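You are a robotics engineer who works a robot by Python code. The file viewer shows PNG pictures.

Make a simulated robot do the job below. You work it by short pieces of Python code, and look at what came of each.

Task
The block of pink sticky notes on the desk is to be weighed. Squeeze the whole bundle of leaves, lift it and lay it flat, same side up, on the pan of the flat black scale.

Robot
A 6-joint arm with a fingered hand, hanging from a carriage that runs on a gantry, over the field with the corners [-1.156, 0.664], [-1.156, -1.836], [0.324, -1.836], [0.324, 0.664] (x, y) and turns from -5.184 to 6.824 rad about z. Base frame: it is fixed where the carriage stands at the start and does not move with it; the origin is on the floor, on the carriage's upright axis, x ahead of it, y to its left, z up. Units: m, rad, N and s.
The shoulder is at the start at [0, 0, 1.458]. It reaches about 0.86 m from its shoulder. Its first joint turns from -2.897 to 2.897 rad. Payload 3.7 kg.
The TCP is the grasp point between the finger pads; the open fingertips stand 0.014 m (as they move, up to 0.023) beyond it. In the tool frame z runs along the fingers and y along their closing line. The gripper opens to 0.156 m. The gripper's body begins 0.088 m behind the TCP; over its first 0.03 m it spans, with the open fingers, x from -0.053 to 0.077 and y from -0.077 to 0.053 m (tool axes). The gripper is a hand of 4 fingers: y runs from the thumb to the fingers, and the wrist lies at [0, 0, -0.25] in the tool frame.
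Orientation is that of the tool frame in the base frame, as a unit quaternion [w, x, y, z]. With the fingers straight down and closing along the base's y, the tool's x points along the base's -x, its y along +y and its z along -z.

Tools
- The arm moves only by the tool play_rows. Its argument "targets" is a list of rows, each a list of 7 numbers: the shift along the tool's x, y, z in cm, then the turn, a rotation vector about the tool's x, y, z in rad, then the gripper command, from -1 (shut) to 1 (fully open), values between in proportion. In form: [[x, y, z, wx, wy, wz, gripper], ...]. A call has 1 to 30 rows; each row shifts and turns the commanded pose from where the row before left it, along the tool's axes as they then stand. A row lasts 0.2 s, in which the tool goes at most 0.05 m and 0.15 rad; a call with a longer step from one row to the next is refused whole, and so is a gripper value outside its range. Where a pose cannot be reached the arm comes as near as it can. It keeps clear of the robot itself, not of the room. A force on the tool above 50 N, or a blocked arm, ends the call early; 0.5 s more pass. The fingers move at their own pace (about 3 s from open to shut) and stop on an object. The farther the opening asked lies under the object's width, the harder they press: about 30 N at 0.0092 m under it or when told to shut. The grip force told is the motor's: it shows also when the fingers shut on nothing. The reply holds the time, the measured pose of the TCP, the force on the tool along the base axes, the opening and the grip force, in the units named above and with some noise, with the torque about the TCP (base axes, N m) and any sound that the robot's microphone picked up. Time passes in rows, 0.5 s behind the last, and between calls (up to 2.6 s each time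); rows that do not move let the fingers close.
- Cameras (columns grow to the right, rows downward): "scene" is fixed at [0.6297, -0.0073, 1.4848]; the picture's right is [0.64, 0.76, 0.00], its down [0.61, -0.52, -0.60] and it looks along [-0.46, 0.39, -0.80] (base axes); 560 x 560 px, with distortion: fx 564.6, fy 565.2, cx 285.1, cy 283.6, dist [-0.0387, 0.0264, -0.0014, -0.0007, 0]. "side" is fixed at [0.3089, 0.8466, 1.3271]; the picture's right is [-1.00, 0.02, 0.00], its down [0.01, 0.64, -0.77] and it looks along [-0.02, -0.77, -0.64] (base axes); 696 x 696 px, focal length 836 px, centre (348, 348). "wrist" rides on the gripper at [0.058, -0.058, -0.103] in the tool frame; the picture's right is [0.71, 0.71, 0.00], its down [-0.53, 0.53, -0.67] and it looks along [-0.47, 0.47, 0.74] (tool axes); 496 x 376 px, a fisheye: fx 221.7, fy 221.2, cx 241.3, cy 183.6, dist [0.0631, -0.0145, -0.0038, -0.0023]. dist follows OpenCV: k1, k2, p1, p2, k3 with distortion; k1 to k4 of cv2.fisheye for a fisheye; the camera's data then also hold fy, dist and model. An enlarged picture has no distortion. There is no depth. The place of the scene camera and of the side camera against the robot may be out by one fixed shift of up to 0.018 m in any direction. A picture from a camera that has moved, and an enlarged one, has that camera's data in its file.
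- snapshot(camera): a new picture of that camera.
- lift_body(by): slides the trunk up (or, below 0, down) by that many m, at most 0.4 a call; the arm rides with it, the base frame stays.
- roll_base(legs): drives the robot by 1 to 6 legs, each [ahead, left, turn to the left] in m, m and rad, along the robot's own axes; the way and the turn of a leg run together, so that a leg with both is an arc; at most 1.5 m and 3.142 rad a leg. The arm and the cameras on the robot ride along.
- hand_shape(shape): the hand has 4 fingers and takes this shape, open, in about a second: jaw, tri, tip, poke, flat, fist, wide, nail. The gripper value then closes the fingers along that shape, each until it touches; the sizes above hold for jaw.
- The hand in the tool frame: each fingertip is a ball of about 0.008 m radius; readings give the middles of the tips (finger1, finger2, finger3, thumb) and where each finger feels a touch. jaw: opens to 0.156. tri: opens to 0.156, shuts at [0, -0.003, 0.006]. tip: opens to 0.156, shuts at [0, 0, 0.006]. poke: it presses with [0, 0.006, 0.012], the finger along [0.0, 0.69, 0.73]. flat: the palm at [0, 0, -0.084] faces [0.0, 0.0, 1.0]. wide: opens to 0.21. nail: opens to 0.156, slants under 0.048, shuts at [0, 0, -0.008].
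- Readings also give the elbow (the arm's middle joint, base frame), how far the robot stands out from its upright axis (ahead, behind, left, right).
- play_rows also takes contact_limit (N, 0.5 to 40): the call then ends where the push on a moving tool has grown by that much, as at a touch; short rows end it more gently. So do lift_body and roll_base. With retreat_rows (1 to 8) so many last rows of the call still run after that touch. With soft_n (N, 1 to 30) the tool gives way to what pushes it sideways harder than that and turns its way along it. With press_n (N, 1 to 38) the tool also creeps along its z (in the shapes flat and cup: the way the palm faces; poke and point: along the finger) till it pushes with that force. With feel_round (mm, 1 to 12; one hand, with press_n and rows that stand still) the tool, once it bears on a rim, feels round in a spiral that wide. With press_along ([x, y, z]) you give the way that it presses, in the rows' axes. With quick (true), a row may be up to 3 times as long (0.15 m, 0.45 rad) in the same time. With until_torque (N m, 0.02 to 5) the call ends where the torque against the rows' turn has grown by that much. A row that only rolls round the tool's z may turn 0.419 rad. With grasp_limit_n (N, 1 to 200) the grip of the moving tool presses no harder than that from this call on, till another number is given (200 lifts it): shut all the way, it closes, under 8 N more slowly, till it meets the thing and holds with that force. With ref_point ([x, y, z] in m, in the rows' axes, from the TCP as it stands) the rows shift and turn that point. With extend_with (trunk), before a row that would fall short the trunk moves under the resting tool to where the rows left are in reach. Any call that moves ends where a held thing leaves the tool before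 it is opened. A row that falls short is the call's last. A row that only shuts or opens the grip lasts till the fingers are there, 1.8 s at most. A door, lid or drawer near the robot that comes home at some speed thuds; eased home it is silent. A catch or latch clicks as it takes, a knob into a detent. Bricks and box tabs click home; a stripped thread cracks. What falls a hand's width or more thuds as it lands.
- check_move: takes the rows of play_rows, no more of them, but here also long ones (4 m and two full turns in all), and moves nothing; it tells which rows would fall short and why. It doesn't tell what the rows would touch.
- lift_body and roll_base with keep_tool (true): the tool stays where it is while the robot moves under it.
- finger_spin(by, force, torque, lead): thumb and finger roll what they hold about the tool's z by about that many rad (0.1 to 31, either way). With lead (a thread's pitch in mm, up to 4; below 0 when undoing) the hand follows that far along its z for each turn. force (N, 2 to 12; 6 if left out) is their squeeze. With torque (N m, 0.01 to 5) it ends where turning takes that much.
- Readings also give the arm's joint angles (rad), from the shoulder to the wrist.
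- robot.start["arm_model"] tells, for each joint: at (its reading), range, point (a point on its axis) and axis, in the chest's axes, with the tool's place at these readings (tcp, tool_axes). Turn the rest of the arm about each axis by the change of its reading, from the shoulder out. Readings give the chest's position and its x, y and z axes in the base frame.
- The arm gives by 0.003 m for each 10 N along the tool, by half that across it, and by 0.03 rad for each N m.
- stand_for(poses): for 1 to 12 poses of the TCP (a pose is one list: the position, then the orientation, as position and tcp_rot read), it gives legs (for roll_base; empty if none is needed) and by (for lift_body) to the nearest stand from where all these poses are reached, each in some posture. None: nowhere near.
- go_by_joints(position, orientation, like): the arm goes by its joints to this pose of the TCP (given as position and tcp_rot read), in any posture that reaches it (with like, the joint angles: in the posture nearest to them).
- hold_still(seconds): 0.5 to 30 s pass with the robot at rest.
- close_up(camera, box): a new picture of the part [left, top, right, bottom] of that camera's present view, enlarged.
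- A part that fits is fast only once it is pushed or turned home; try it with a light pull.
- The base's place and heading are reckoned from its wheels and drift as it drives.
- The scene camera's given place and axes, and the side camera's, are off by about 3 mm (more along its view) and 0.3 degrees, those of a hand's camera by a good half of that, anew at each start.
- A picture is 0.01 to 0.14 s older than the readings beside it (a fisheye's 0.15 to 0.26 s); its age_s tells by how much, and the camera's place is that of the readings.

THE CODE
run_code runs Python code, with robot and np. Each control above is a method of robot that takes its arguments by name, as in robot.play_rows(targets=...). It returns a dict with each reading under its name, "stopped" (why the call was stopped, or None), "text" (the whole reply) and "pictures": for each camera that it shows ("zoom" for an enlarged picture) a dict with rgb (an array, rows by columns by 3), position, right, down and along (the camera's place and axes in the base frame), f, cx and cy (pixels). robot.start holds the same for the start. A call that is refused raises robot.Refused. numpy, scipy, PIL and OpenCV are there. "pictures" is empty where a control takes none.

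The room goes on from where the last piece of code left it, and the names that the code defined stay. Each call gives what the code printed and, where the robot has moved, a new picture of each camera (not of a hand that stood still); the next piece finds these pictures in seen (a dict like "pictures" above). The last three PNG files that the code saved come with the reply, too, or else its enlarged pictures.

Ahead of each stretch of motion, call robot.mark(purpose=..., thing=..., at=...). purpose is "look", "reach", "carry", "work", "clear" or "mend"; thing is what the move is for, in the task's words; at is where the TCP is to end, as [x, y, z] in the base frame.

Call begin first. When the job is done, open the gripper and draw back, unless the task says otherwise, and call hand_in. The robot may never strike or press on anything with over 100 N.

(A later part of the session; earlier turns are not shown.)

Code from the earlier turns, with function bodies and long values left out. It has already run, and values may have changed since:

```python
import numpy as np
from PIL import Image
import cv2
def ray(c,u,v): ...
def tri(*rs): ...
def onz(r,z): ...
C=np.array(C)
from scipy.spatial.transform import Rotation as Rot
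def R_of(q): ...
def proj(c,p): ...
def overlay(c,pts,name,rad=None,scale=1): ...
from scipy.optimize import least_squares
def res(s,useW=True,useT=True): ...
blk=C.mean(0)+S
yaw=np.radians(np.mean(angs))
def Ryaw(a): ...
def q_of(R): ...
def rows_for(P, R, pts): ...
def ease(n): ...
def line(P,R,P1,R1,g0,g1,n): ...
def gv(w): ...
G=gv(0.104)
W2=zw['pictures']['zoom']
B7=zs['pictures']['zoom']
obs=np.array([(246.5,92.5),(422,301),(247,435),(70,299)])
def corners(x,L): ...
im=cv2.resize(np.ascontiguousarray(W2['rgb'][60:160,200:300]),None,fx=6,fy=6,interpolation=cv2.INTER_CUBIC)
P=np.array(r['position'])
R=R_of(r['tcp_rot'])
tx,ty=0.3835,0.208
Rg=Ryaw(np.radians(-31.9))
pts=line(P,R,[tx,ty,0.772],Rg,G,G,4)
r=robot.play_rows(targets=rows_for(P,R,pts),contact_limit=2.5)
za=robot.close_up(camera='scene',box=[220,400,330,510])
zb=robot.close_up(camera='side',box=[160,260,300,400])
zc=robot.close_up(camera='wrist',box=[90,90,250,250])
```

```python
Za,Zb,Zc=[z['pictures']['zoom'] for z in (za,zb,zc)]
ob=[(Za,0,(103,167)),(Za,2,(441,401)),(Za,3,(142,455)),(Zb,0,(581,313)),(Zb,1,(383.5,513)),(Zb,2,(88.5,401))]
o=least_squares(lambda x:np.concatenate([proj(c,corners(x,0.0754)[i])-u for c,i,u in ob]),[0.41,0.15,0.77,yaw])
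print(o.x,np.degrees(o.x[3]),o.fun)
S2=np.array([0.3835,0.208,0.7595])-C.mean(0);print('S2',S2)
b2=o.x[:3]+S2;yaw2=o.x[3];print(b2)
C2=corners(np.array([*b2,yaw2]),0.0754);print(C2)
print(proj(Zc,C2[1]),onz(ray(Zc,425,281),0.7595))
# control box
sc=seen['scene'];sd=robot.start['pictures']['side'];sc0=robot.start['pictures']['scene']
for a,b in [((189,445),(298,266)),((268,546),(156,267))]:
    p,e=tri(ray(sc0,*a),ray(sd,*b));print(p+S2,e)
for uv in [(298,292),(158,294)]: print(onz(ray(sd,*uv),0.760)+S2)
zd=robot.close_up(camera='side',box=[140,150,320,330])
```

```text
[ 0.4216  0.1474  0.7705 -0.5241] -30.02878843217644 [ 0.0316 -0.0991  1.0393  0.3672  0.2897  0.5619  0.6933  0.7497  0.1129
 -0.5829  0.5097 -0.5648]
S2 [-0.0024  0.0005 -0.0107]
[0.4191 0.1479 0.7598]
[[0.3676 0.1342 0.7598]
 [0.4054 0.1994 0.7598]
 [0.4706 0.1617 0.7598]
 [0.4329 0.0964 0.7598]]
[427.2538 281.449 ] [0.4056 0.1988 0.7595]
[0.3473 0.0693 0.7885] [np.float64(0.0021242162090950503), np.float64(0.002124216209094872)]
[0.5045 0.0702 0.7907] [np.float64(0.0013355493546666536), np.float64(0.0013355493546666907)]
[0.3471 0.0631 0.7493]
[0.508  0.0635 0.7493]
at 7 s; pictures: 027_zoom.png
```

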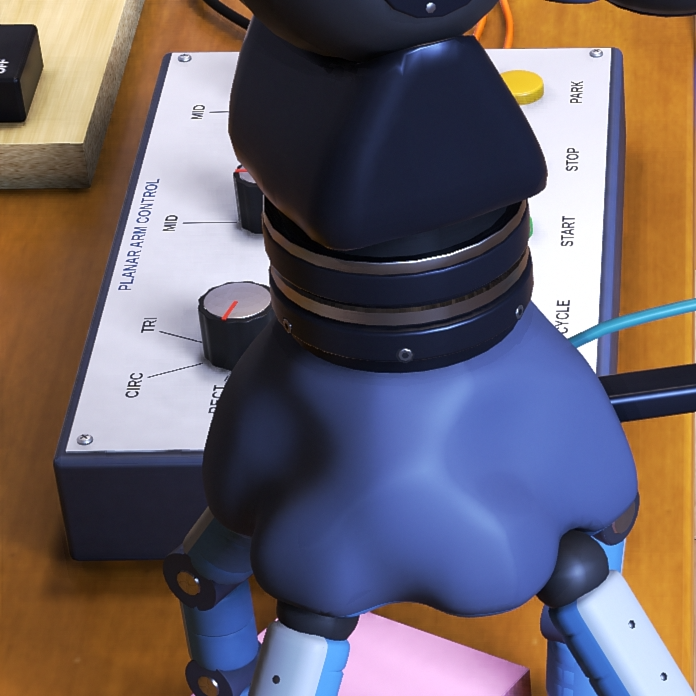

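```python
Pq=np.array([0.3831,0.2109,0.8159]);Rq=R_of([0.001,0.273,0.962,-0.001])
def onplane(c,uv,n,p):
    o,d=ray(c,*uv);o=o+S2;t=np.dot(p-o,n)/np.dot(d,n);return Rq.T@(o+t*d-Pq)
for nm,uv,off in [('distal pin',(569,354),0.011),('mid pin',(567,238),0.012),('pad out',(625,385),0.0),('pad in',(522,390),0.0),('pad low',(567,433),0),('distal kn',(636,325),-0.01),('mid kn',(642,215),-0.011)]:
    print(nm,onplane(B7,uv,Rq[:,1],Pq+off*Rq[:,1]))
# box edge
Zd=zd['pictures']['zoom']
for uv in [(72,560),(150,561)]: print(onz(ray(Zd,*uv),0.7602)+S2)
p=onz(ray(Zd,72,560),0.7602);o,d=ray(Zd,55,463);t=(p[1]-o[1])/d[1];print(o+t*d+S2)
for uv in [(0,420),(105,560)]: print([onz(ray(Za,*uv),z)+S2 for z in (0.795,0.80)])
```

```text
distal pin [ 0.0702  0.011  -0.0183]
mid pin [ 0.0714  0.012  -0.052 ]
pad out [ 0.0777 -0.     -0.0046]
pad in [0.0493 0.     0.009 ]
pad low [0.0614 0.     0.0169]
distal kn [ 0.0747 -0.01   -0.0139]
mid kn [ 0.0762 -0.011  -0.0451]
[0.507  0.0654 0.7495]
[0.4837 0.0664 0.7495]
[0.5069 0.0654 0.7843]
[array([0.411 , 0.0719, 0.7843]), array([0.4125, 0.0714, 0.7893])]
[array([0.4528, 0.0716, 0.7843]), array([0.4541, 0.071 , 0.7893])]
at 7 s; pictures: none, as the robot has not moved
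```

```python
P=np.array(r['position']);R=R_of(r['tcp_rot'])
tx,ty=0.4191,0.1485
Rg=Ryaw(yaw2)
G2=gv(0.094)
w=Rot.from_matrix(R.T@Rg).as_rotvec()
pts=[]
for s,z in [(0,0.783),(0.12,0.791),(0.4,0.795),(0.72,0.794),(0.93,0.790),(1,0.785)]:
    xy=P[:2]+(np.array([tx,ty])-P[:2])*s
    pts.append((np.array([*xy,z]),R@Rot.from_rotvec(w*s).as_matrix(),G if s==0 else G2))
robot.mark(purpose='mend',thing='block of pink sticky notes',at=[tx,ty,0.785])
r=robot.play_rows(targets=rows_for(P,R,pts));print(r['text'])
zc=robot.close_up(camera='wrist',box=[140,60,340,260]);Zc=zc['pictures']['zoom']
overlay(Zc,C2,'c.png')
za=robot.close_up(camera='scene',box=[200,400,330,530]);Za=za['pictures']['zoom']
overlay(Za,C2-S2,'a.png')
```

```text
t: 8.9
position: [0.4183, 0.1471, 0.785]
tcp_rot: [-0.003, 0.26, 0.965, 0.003]
wrist_force: [0.2, 0.1, -0.1]
torque: [-0.01, -0.01, -0.02]
grip_width: 0.0936
grip_force: 0.0
shape: jaw
fingertips: [[0.0551, 0.0002, 0.0063], [-0.0001, 0.055, 0.0052], [-0.0548, 0.0004, 0.0056], [-0.0004, -0.0547, 0.0061]]
joint angles: [-0.342, 0.443, 0.0, 1.267, 0.059, -1.712, -0.757]
elbow: [0.1683, 0.0599, 1.0351]
joints allow a turn about the tool's z of: [3.84, -2.269]
trunk travel left (down, up): [-0.392, 0.287]
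robot x, y, heading: [-0.0038, -0.0008, -0.0]
stands out: [0.496, 0.094, 0.223, 0.094]
chest position: [0.0008, 0.0002, 1.3253]
chest axes: [[1.0, 0.0, -0.0001], [0.0, 1.0, 0.0], [0.0001, 0.0, 1.0]]
at 9 s; pictures: scene, wrist, side, c.png, a.png
```

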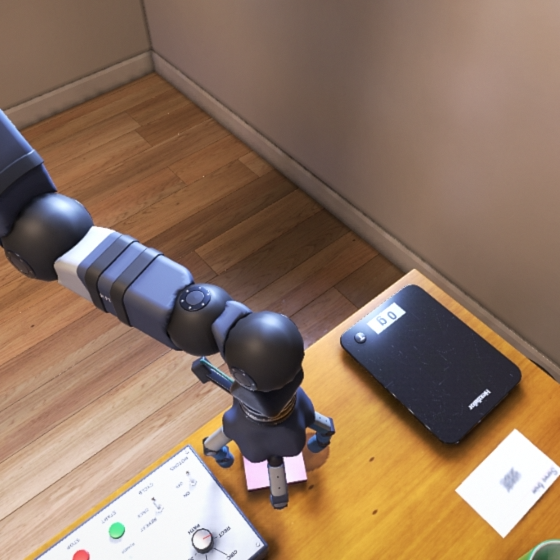

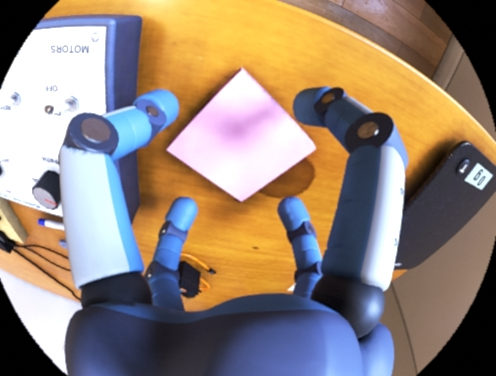

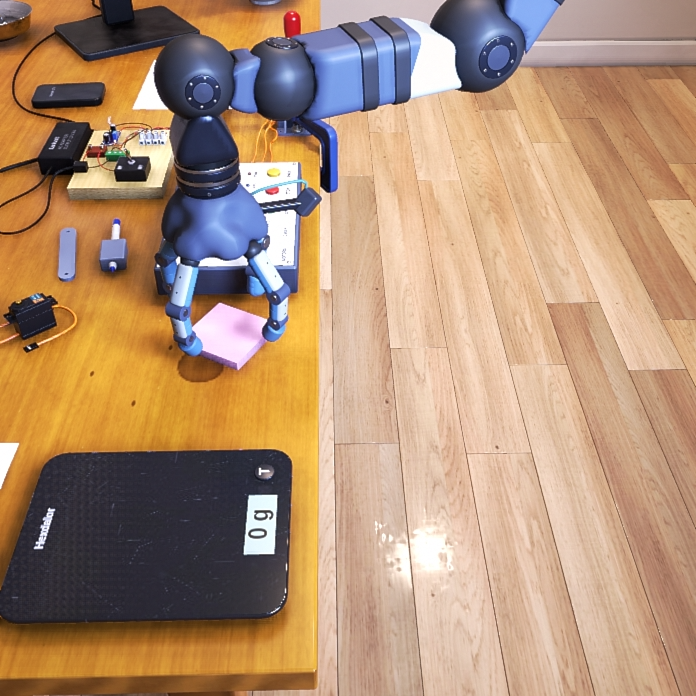

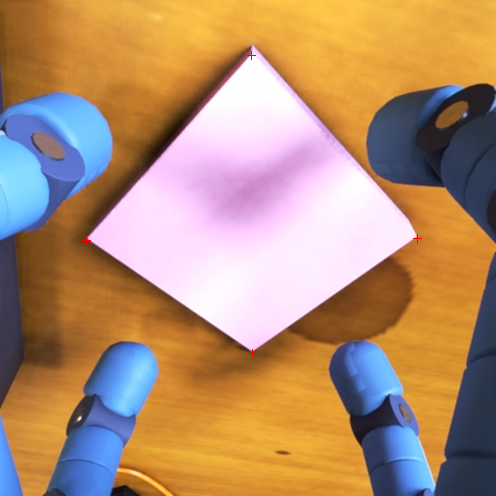

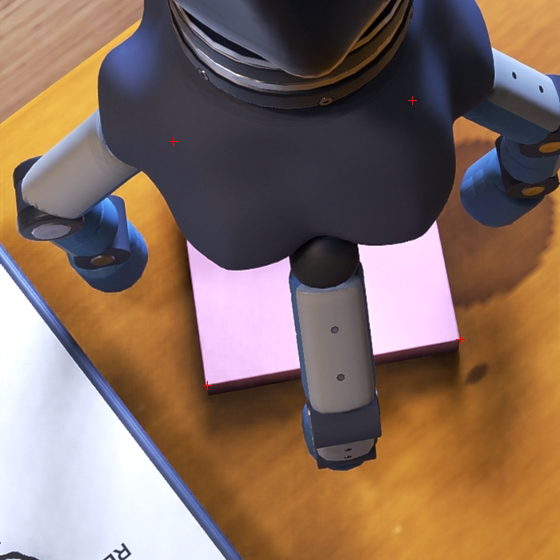

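```python
P=np.array(r['position']);R=R_of(r['tcp_rot'])
pts=[]
for s,z in [(0.5,0.7795),(1,0.774),(1,0.770),(1,0.7675),(1,0.766),(1,0.7648),(1,0.7636),(1,0.7624),(1,0.7612)]:
    xy=P[:2]+(np.array([0.4191,0.148])-P[:2])*s
    pts.append((np.array([*xy,z]),Rg,G2))
robot.mark(purpose='reach',thing='block of pink sticky notes',at=[0.4191,0.148,0.7645])
r=robot.play_rows(targets=rows_for(P,R,pts),contact_limit=2.5);print(r['text'])
zs=robot.close_up(camera='side',box=[160,270,300,410])
```

```text
t: 11.0
position: [0.419, 0.148, 0.7659]
tcp_rot: [0.0, 0.258, 0.966, 0.001]
wrist_force: [-0.5, 0.6, -0.4]
torque: [0.02, 0.02, -0.02]
grip_width: 0.0935
grip_force: 0.1
shape: jaw
fingertips: [[0.0551, 0.0002, 0.0063], [-0.0001, 0.055, 0.0052], [-0.0548, 0.0004, 0.0056], [-0.0004, -0.0547, 0.0061]]
touch: [[0.057, 0.0003, 0.0156], -, -, -]
joint angles: [-0.34, 0.44, 0.0, 1.196, 0.01, -1.635, -0.721]
elbow: [0.1682, 0.0604, 1.0331]
joints allow a turn about the tool's z of: [3.84, -2.443]
trunk travel left (down, up): [-0.392, 0.287]
robot x, y, heading: [-0.0038, -0.0008, -0.0]
stands out: [0.496, 0.094, 0.224, 0.094]
chest position: [0.0009, 0.0002, 1.3253]
chest axes: [[1.0, 0.0, 0.0], [0.0, 1.0, 0.0], [0.0, 0.0, 1.0]]
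stopped in row 8: the force on the tool changed by as much as was asked; the commanded pose now lies on the row's line, as far along as the tool got
at 11 s; pictures: scene, wrist, side, 033_zoom.png
```

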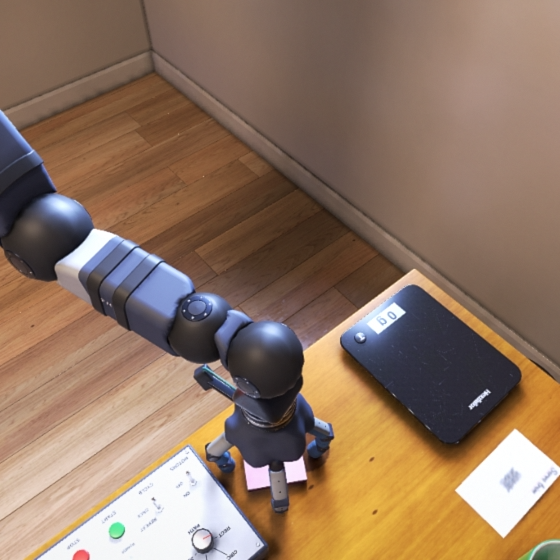

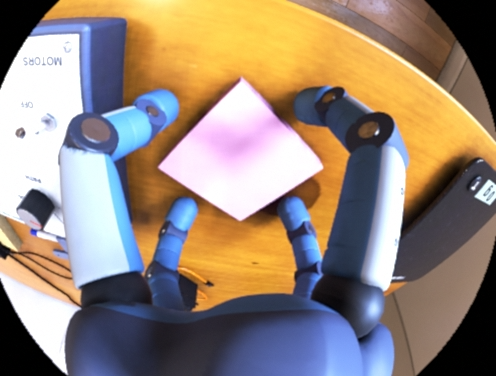

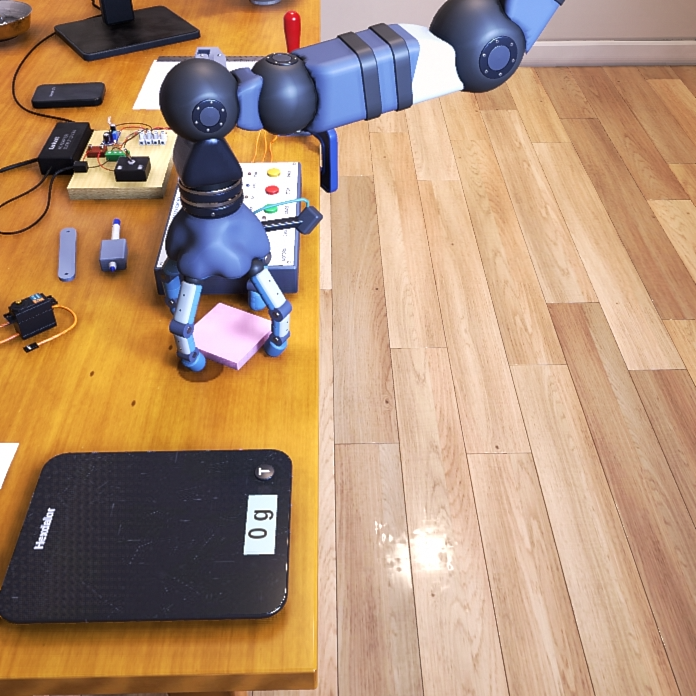

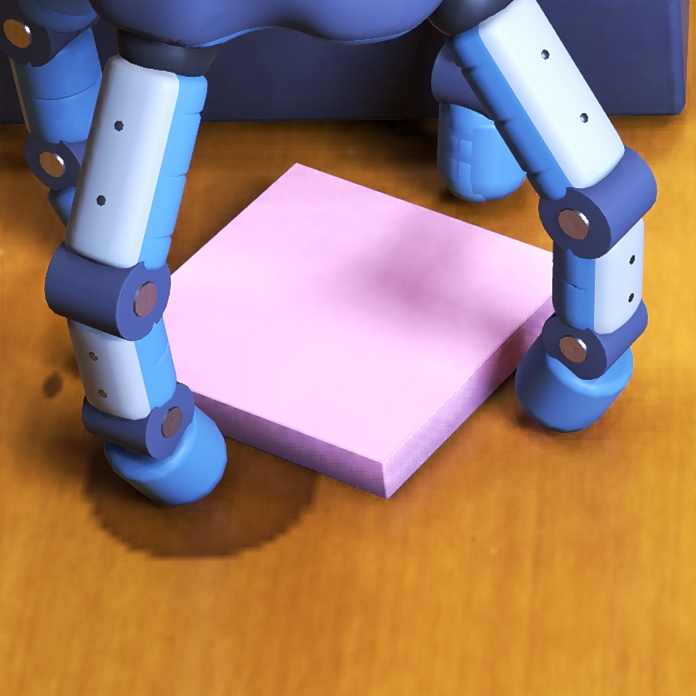

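```python
robot.mark(purpose='reach',thing='block of pink sticky notes',at=[0.419,0.148,0.7655])
r=robot.play_rows(targets=[[0,0,0.05,0,0,0,-1],[0,0,0,0,0,0,-1]],grasp_limit_n=14);print(r['text'])
zs=robot.close_up(camera='side',box=[170,285,290,405])
zc=robot.close_up(camera='wrist',box=[140,60,340,260])
```

```text
t: 12.6
position: [0.4194, 0.1477, 0.7651]
tcp_rot: [0.002, 0.257, 0.966, 0.002]
wrist_force: [-0.5, 0.2, 2.2]
torque: [0.09, 0.07, 0.04]
grip_width: 0.0698
grip_force: 14.6
shape: jaw
fingertips: [[0.0446, 0.0004, 0.0059], [0.0002, 0.0437, 0.006], [-0.0422, 0.0001, 0.0057], [-0.0004, -0.0421, 0.0059]]
touch: [[0.0404, -0.0006, 0.007], [-0.0001, 0.0382, 0.0068], [-0.036, 0.0001, 0.006], [0.0002, -0.036, 0.0059]]
joint angles: [-0.34, 0.442, 0.0, 1.192, 0.019, -1.632, -0.73]
elbow: [0.1655, 0.0585, 1.0318]
joints allow a turn about the tool's z of: [3.84, -2.443]
trunk travel left (down, up): [-0.392, 0.287]
robot x, y, heading: [-0.0038, -0.0008, -0.0]
stands out: [0.492, 0.094, 0.22, 0.094]
chest position: [0.001, 0.0003, 1.3253]
chest axes: [[1.0, 0.0, 0.0001], [0.0, 1.0, 0.0001], [-0.0001, -0.0001, 1.0]]
at 13 s; pictures: scene, wrist, side, 036_zoom.png, 037_zoom.png
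```

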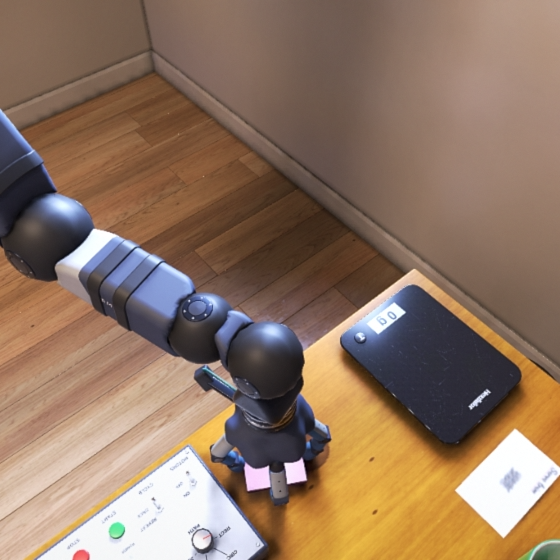

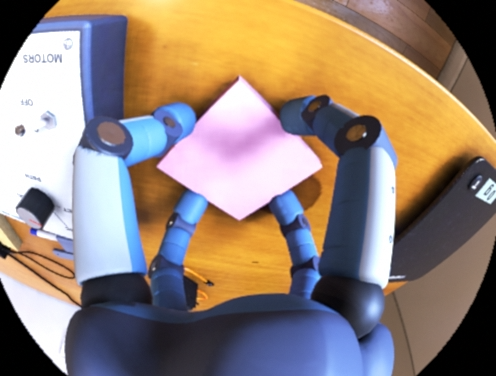

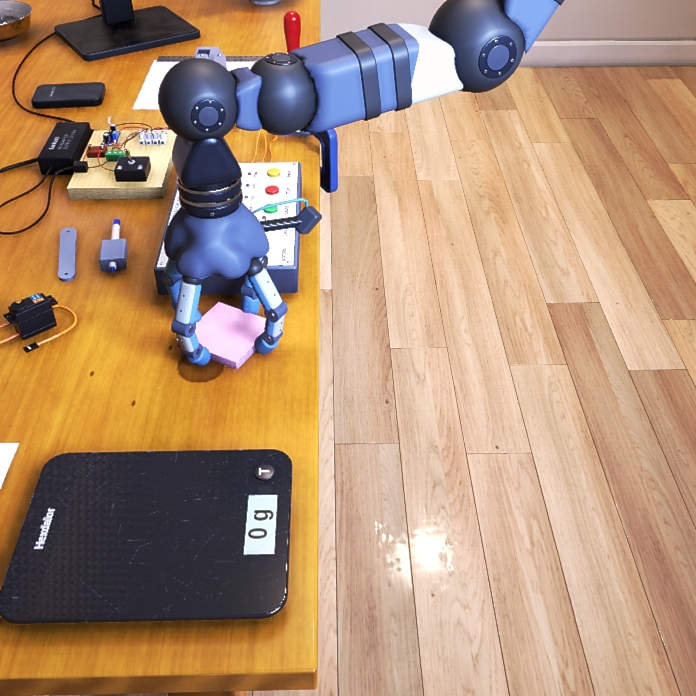

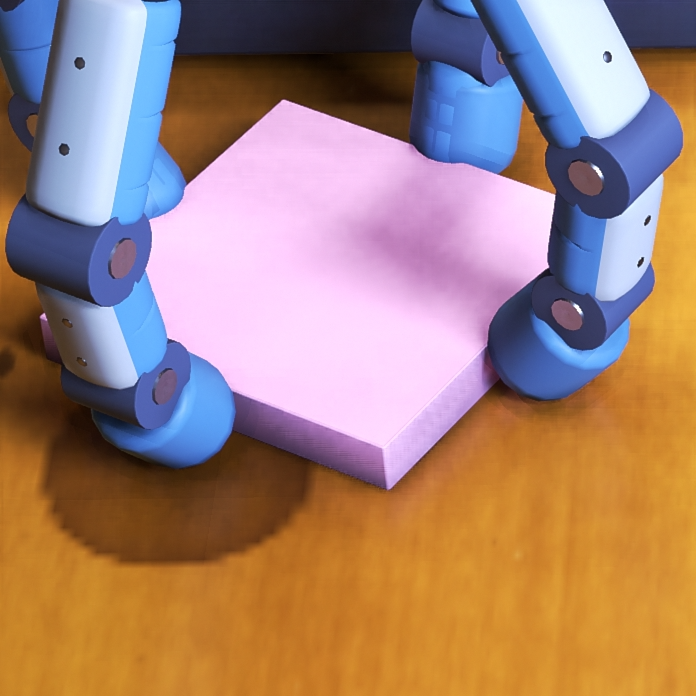

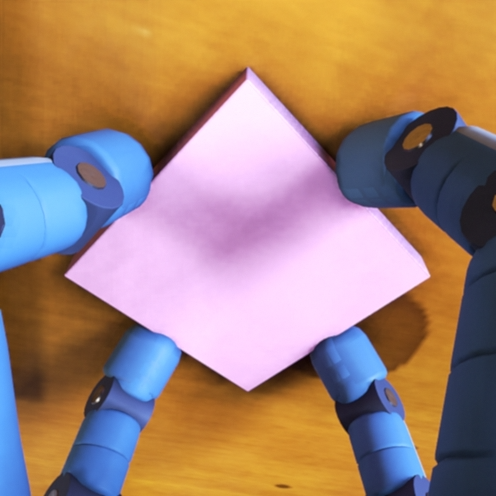

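```python
robot.mark(purpose='carry',thing='block of pink sticky notes',at=[0.419,0.148,0.81])
r=robot.play_rows(targets=[[0,0,-d,0,0,0,-1] for d in (0.4,0.8,1.2,1.2,0.9)]);print(r['text'])
zs=robot.close_up(camera='side',box=[160,250,300,390])
zc=robot.close_up(camera='wrist',box=[140,60,340,260])
```

```text
t: 14.1
position: [0.4191, 0.1469, 0.8106]
tcp_rot: [0.001, 0.258, 0.966, 0.001]
wrist_force: [0.1, -0.5, -0.8]
torque: [0.02, -0.02, -0.02]
grip_width: 0.07
grip_force: 14.2
shape: jaw
fingertips: [[0.0446, 0.0004, 0.0059], [0.0002, 0.0437, 0.006], [-0.041, -0.0001, 0.0061], [-0.0004, -0.0421, 0.0059]]
touch: [[0.0395, -0.0004, 0.0058], [-0.0003, 0.0393, 0.0065], [-0.0361, 0.0002, 0.0063], [-0.0002, -0.037, 0.0066]]
joint angles: [-0.337, 0.443, 0.0, 1.36, 0.0, -1.799, -0.712]
elbow: [0.1655, 0.0585, 1.0318]
joints allow a turn about the tool's z of: [3.665, -2.269]
trunk travel left (down, up): [-0.392, 0.287]
robot x, y, heading: [-0.0038, -0.0008, -0.0]
stands out: [0.491, 0.094, 0.22, 0.094]
chest position: [0.0008, 0.0002, 1.3253]
chest axes: [[1.0, 0.0, -0.0001], [0.0, 1.0, 0.0], [0.0001, 0.0, 1.0]]
at 14 s; pictures: scene, wrist, side, 040_zoom.png, 041_zoom.png
```

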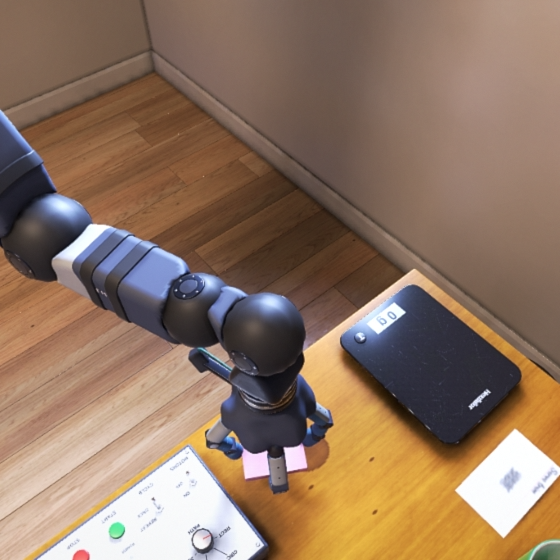

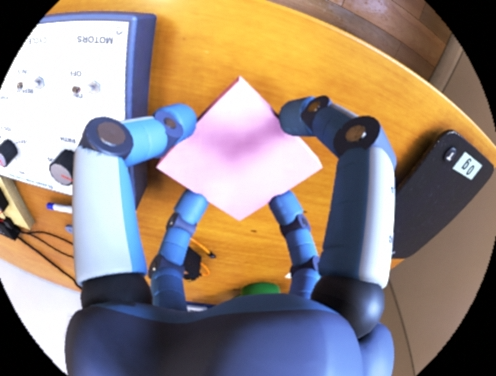

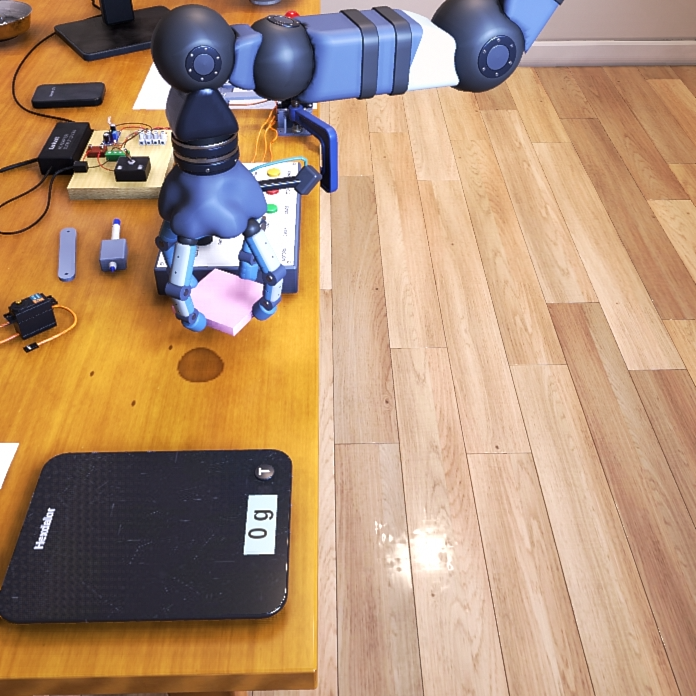

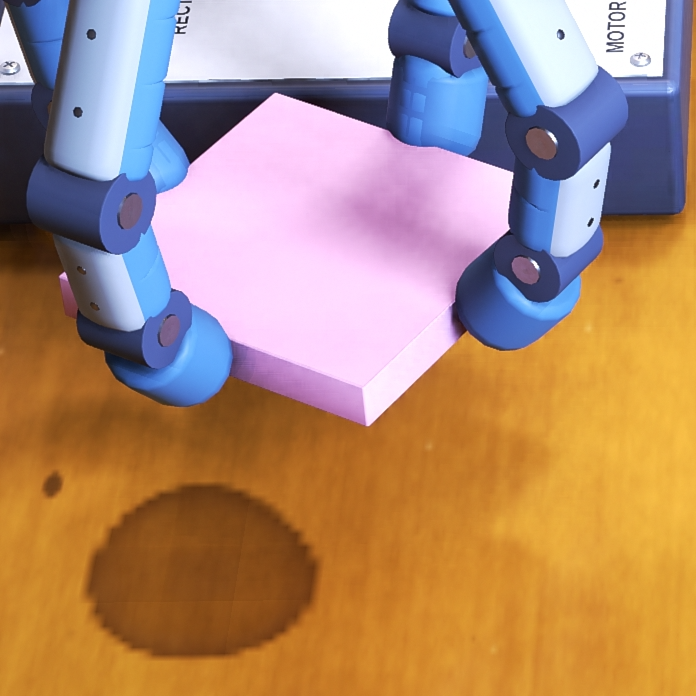

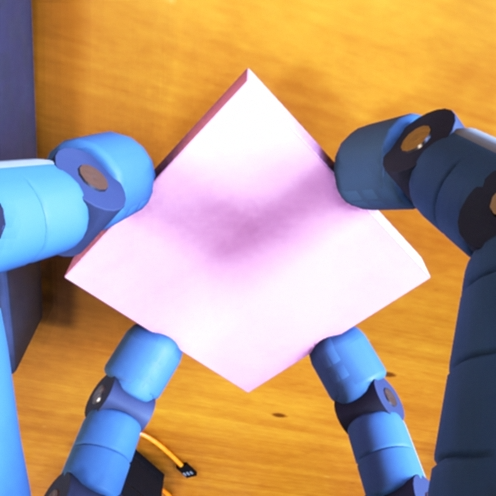

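```python
robot.mark(purpose='carry',thing='block of pink sticky notes',at=[0.462,0.411,0.81])
r=robot.roll_base(legs=[[0.043,0.264,0.0]]);print(r['text'])
zs=robot.close_up(camera='side',box=[0,380,316,696])
```

```text
t: 16.1
position: [0.4634, 0.4065, 0.809]
tcp_rot: [0.001, 0.259, 0.966, 0.001]
wrist_force: [-0.4, -0.5, -1.1]
torque: [0.01, -0.01, 0.01]
grip_width: 0.07
grip_force: 13.7
shape: jaw
fingertips: [[0.0446, 0.0004, 0.0059], [0.0002, 0.0437, 0.006], [-0.041, -0.0001, 0.0061], [-0.0004, -0.0421, 0.0059]]
touch: [[0.0401, -0.0002, 0.0054], [-0.0005, 0.0393, 0.0058], [-0.0357, 0.0, 0.0065], [-0.0008, -0.0375, 0.0062]]
joint angles: [-0.337, 0.443, 0.0, 1.358, 0.002, -1.799, -0.714]
elbow: [0.211, 0.317, 1.034]
trunk travel left (down, up): [-0.392, 0.287]
robot x, y, heading: [0.0456, 0.2588, -0.005]
stands out: [0.491, 0.094, 0.22, 0.094]
chest position: [0.0436, 0.2607, 1.3261]
chest axes: [[1.0, -0.0032, 0.0], [0.0032, 1.0, 0.0001], [0.0, -0.0001, 1.0]]
at 16 s; pictures: scene, wrist, side, 044_zoom.png
```

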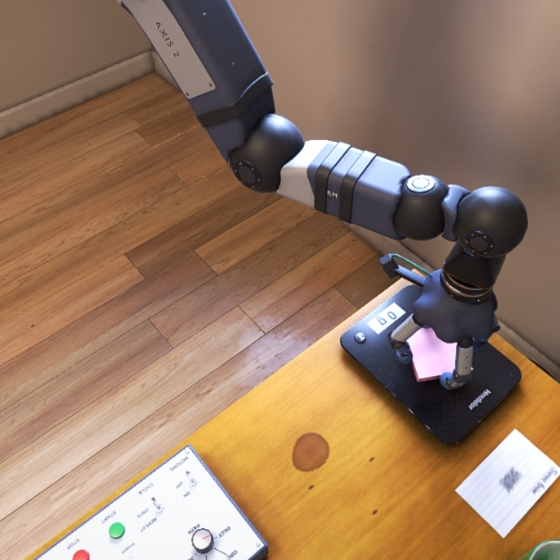

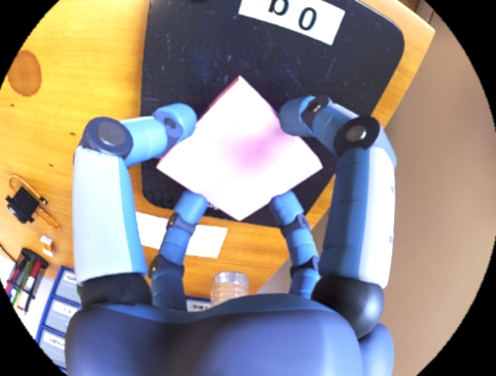

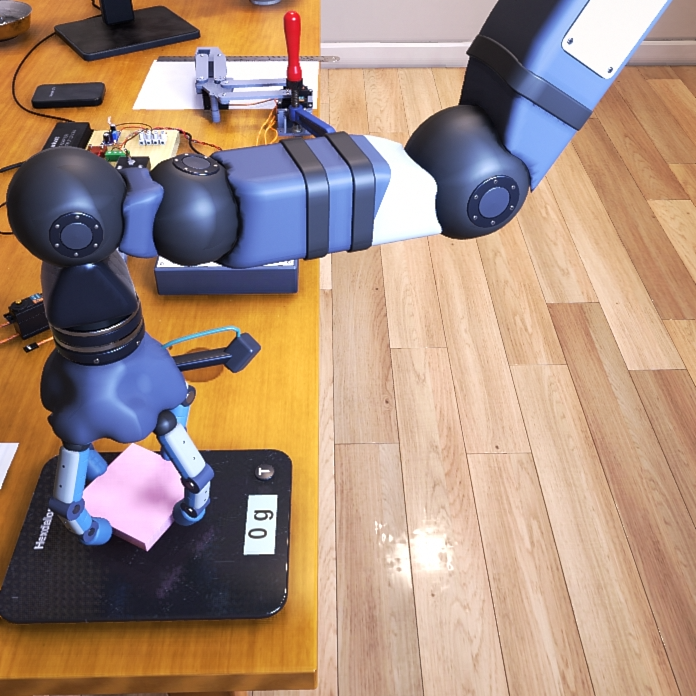

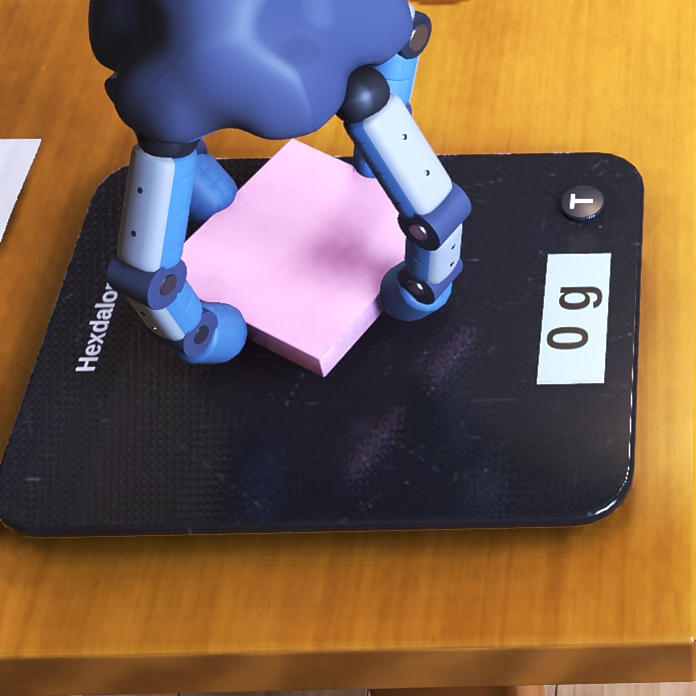

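```python
P=np.array(r['position']);R=R_of(r['tcp_rot'])
T=np.array([0.462,0.410])
pts=[]
for s,z in [(0.4,0.803),(0.8,0.796),(1,0.790),(1,0.7865),(1,0.7848),(1,0.7836),(1,0.7824),(1,0.7812),(1,0.780),(1,0.7788),(1,0.7776)]:
    pts.append((np.array([*(P[:2]+(T-P[:2])*s),z]),R,-1))
robot.mark(purpose='carry',thing='block of pink sticky notes',at=[0.462,0.410,0.7827])
r=robot.play_rows(targets=rows_for(P,R,pts),contact_limit=2.5);print(r['text'])
zs=robot.close_up(camera='side',box=[50,410,290,650])
```

```text
t: 18.7
position: [0.4626, 0.4099, 0.7831]
tcp_rot: [0.001, 0.259, 0.966, 0.002]
wrist_force: [0.2, 0.8, 0.8]
torque: [0.05, 0.01, 0.01]
grip_width: 0.07
grip_force: 13.9
shape: jaw
fingertips: [[0.0446, 0.0004, 0.0059], [0.0006, 0.0437, 0.0063], [-0.0411, 0.001, 0.0066], [-0.0004, -0.0421, 0.0059]]
touch: [[0.0403, 0.0, 0.0054], [0.0003, 0.0392, 0.0074], [-0.0357, 0.0007, 0.0057], [0.0004, -0.0367, 0.0059]]
joint angles: [-0.347, 0.438, 0.0, 1.269, 0.007, -1.703, -0.71]
elbow: [0.2069, 0.3196, 1.0319]
joints allow a turn about the tool's z of: [3.665, -2.269]
trunk travel left (down, up): [-0.392, 0.287]
robot x, y, heading: [0.0446, 0.261, -0.007]
stands out: [0.49, 0.094, 0.224, 0.094]
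chest position: [0.0437, 0.2612, 1.3261]
chest axes: [[1.0, -0.0033, 0.0], [0.0033, 1.0, 0.0], [0.0, 0.0, 1.0]]
stopped in row 9: the force on the tool changed by as much as was asked; the commanded pose now lies on the row's line, as far along as the tool got
at 19 s; pictures: scene, wrist, side, 047_zoom.png
```

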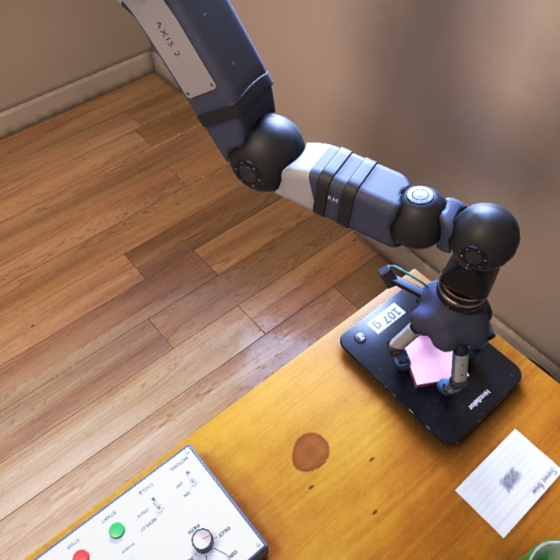

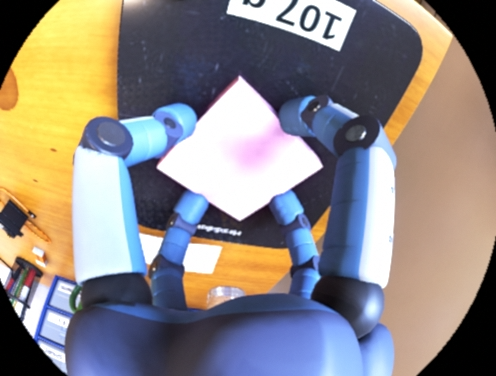

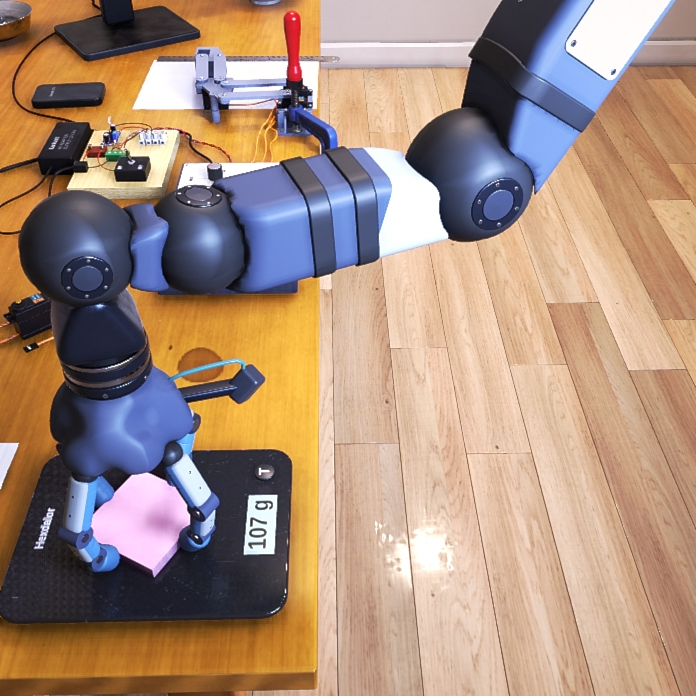

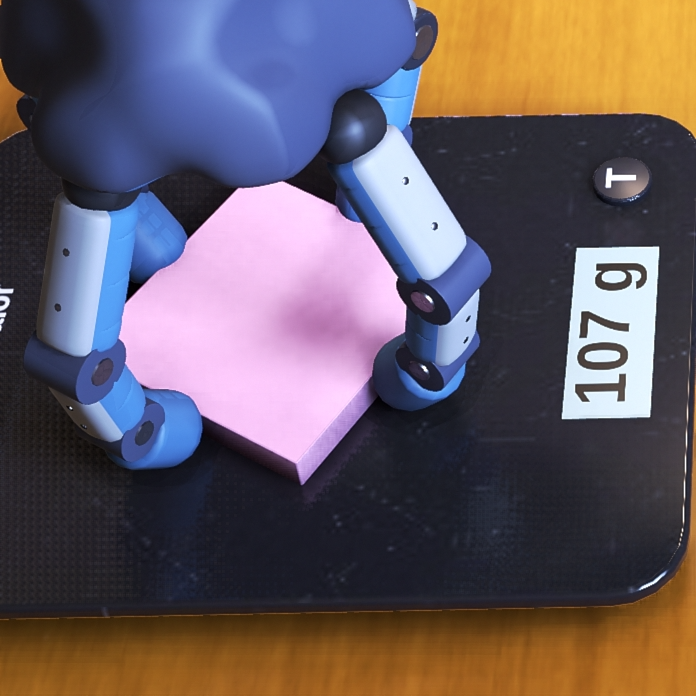

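```python
Go=gv(0.10)
up=[(0.6,Go),(1.5,0.45),(2.5,0.6),(3.0,0.75),(2.6,0.9),(1.6,1.0)]
rows=[[0,0,0,0,0,0,Go]]+[[0,0,-d,0,0,0,g] for d,g in up]
print(robot.check_move(targets=rows)['text'])
```

```text
would fall short: row 6, 7 (row 6: joint 5 at its end (1 is at the shoulder); short by 0.014 m and 0.0 rad; the last pose is in reach with the trunk moved by 0.05 m; with extend_with the robot looks for a place from which the rows are in reach)
fingertips at the last pose, as now bent (base frame): [[0.423, 0.431, 0.895], [0.483, 0.447, 0.895], [0.498, 0.389, 0.895], [0.441, 0.372, 0.895]]
at 19 s; pictures: scene, wrist, side
```

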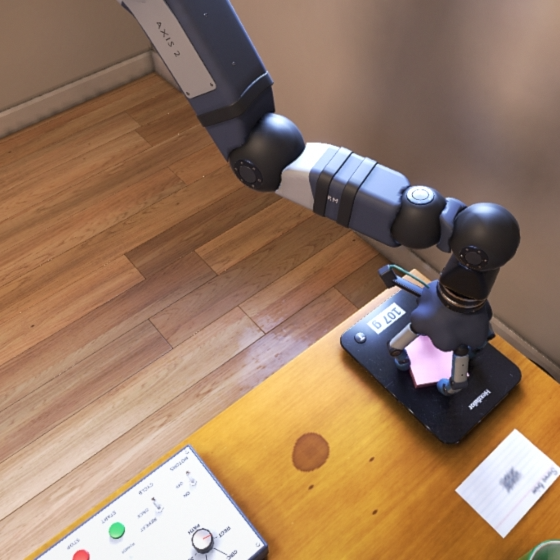

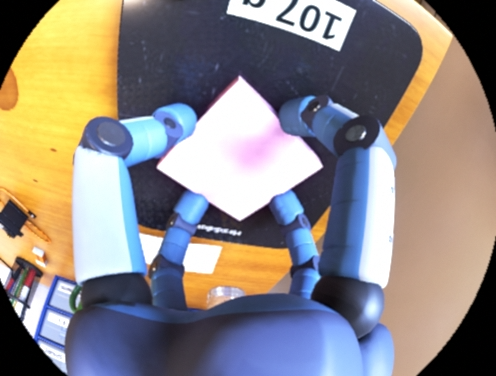

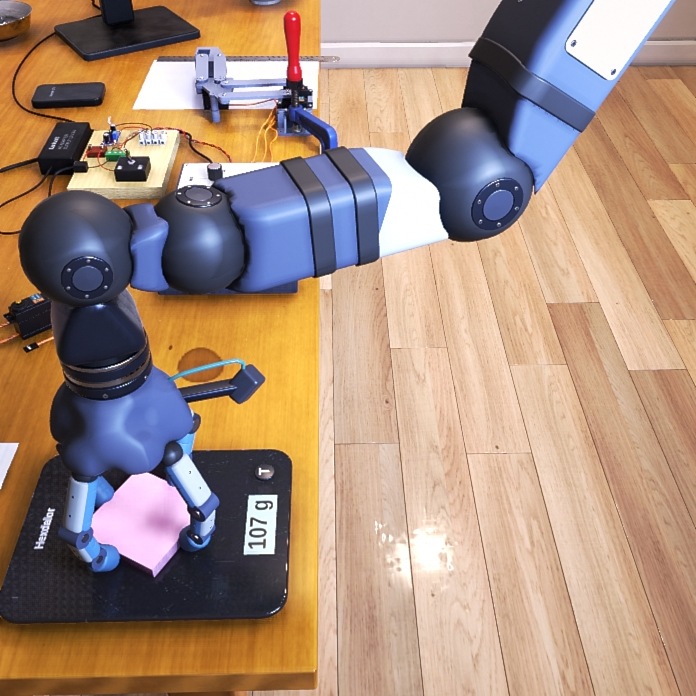

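```python
robot.mark(purpose='clear',thing='block of pink sticky notes',at=[0.4626,0.41,0.918])
r=robot.play_rows(targets=[[0,0,0,0,0,0,gv(0.11)]]);print(r['text'])
if r['stopped'] is None and r['grip_width']>0.095:
    r=robot.lift_body(by=0.135);print(r['text'])
zs=robot.close_up(camera='side',box=[0,380,316,696])
za=robot.close_up(camera='scene',box=[330,260,540,470])
```

```text
t: 20.6
position: [0.4627, 0.4084, 0.7836]
tcp_rot: [0.001, 0.259, 0.966, 0.001]
wrist_force: [0.2, -0.4, -0.7]
mean force: [-0.07, 0.06, 0.43]
torque: [0.01, 0.04, 0.01]
grip_width: 0.1124
grip_force: 0.1
shape: jaw
fingertips: [[0.0646, 0.0003, 0.007], [0.0007, 0.063, 0.0065], [-0.0628, 0.0002, 0.0064], [0.0002, -0.0631, 0.0062]]
joint angles: [-0.344, 0.436, 0.0, 1.271, 0.002, -1.705, -0.709]
elbow: [0.2053, 0.3177, 1.0306]
joints allow a turn about the tool's z of: [3.665, -2.269]
trunk travel left (down, up): [-0.392, 0.287]
robot x, y, heading: [0.0446, 0.261, -0.007]
stands out: [0.496, 0.094, 0.228, 0.094]
chest position: [0.0431, 0.261, 1.3259]
chest axes: [[1.0, -0.0033, 0.0], [0.0033, 1.0, 0.0], [0.0, 0.0, 1.0]]
t: 22.8
position: [0.4615, 0.4093, 0.9185]
tcp_rot: [0.001, 0.259, 0.966, 0.001]
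wrist_force: [0.3, -1.0, -0.6]
torque: [-0.02, 0.03, 0.0]
grip_width: 0.1109
grip_force: 0.1
shape: jaw
fingertips: [[0.0633, -0.0002, 0.0064], [0.0007, 0.063, 0.0065], [-0.0628, 0.0002, 0.0064], [0.0002, -0.0631, 0.0062]]
joint angles: [-0.344, 0.438, 0.0, 1.269, 0.002, -1.703, -0.707]
elbow: [0.2093, 0.3185, 1.1655]
trunk travel left (down, up): [-0.527, 0.152]
robot x, y, heading: [0.0446, 0.261, -0.007]
stands out: [0.496, 0.094, 0.229, 0.094]
chest position: [0.0446, 0.2608, 1.4593]
chest axes: [[1.0, -0.0033, 0.0], [0.0033, 1.0, 0.0], [0.0, 0.0, 1.0]]
at 23 s; pictures: scene, wrist, side, 053_zoom.png, 054_zoom.png
```

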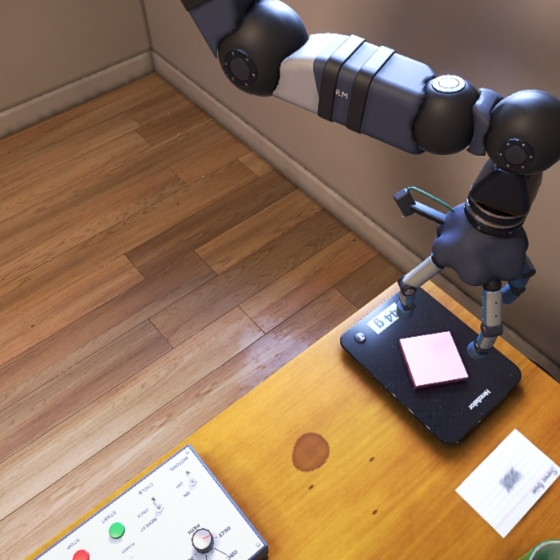

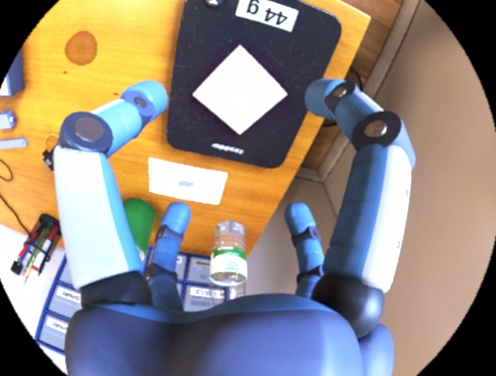

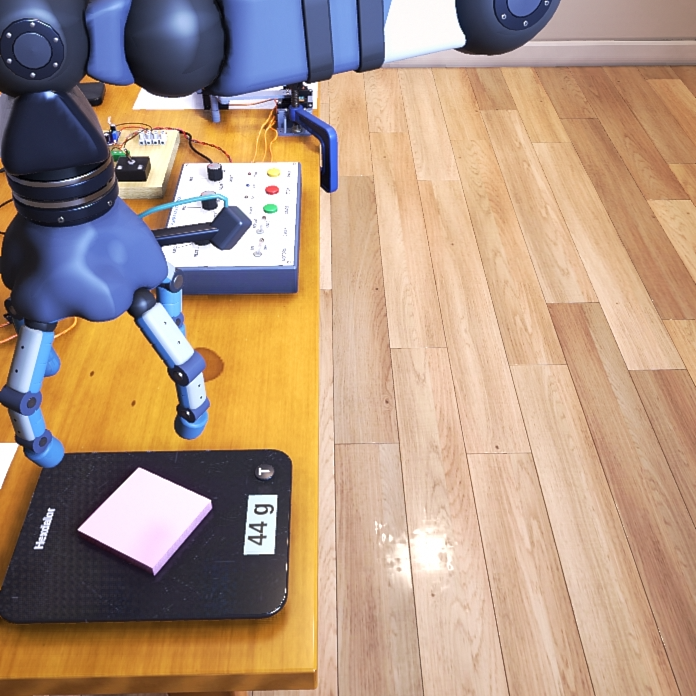

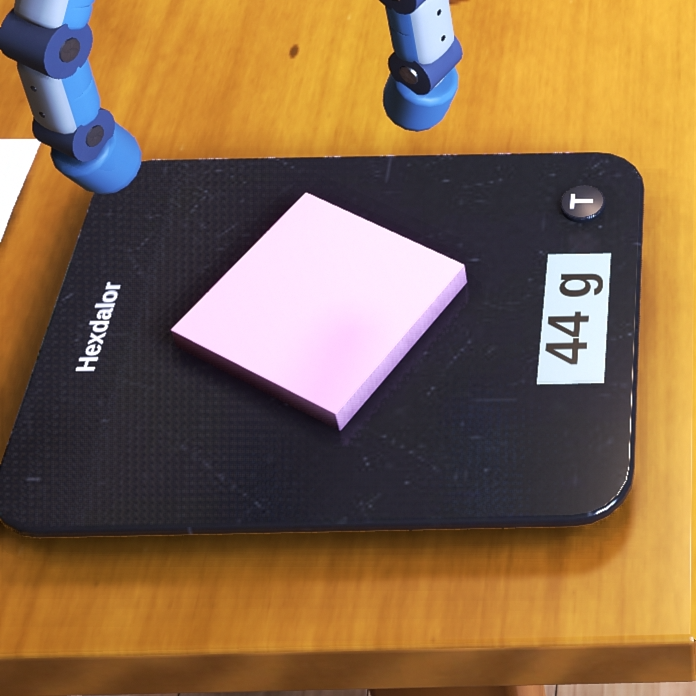

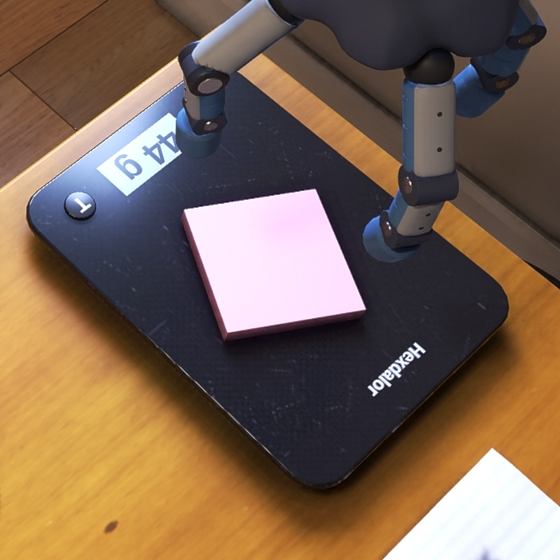

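Request:
hand_in()

```text
Handed in.
```

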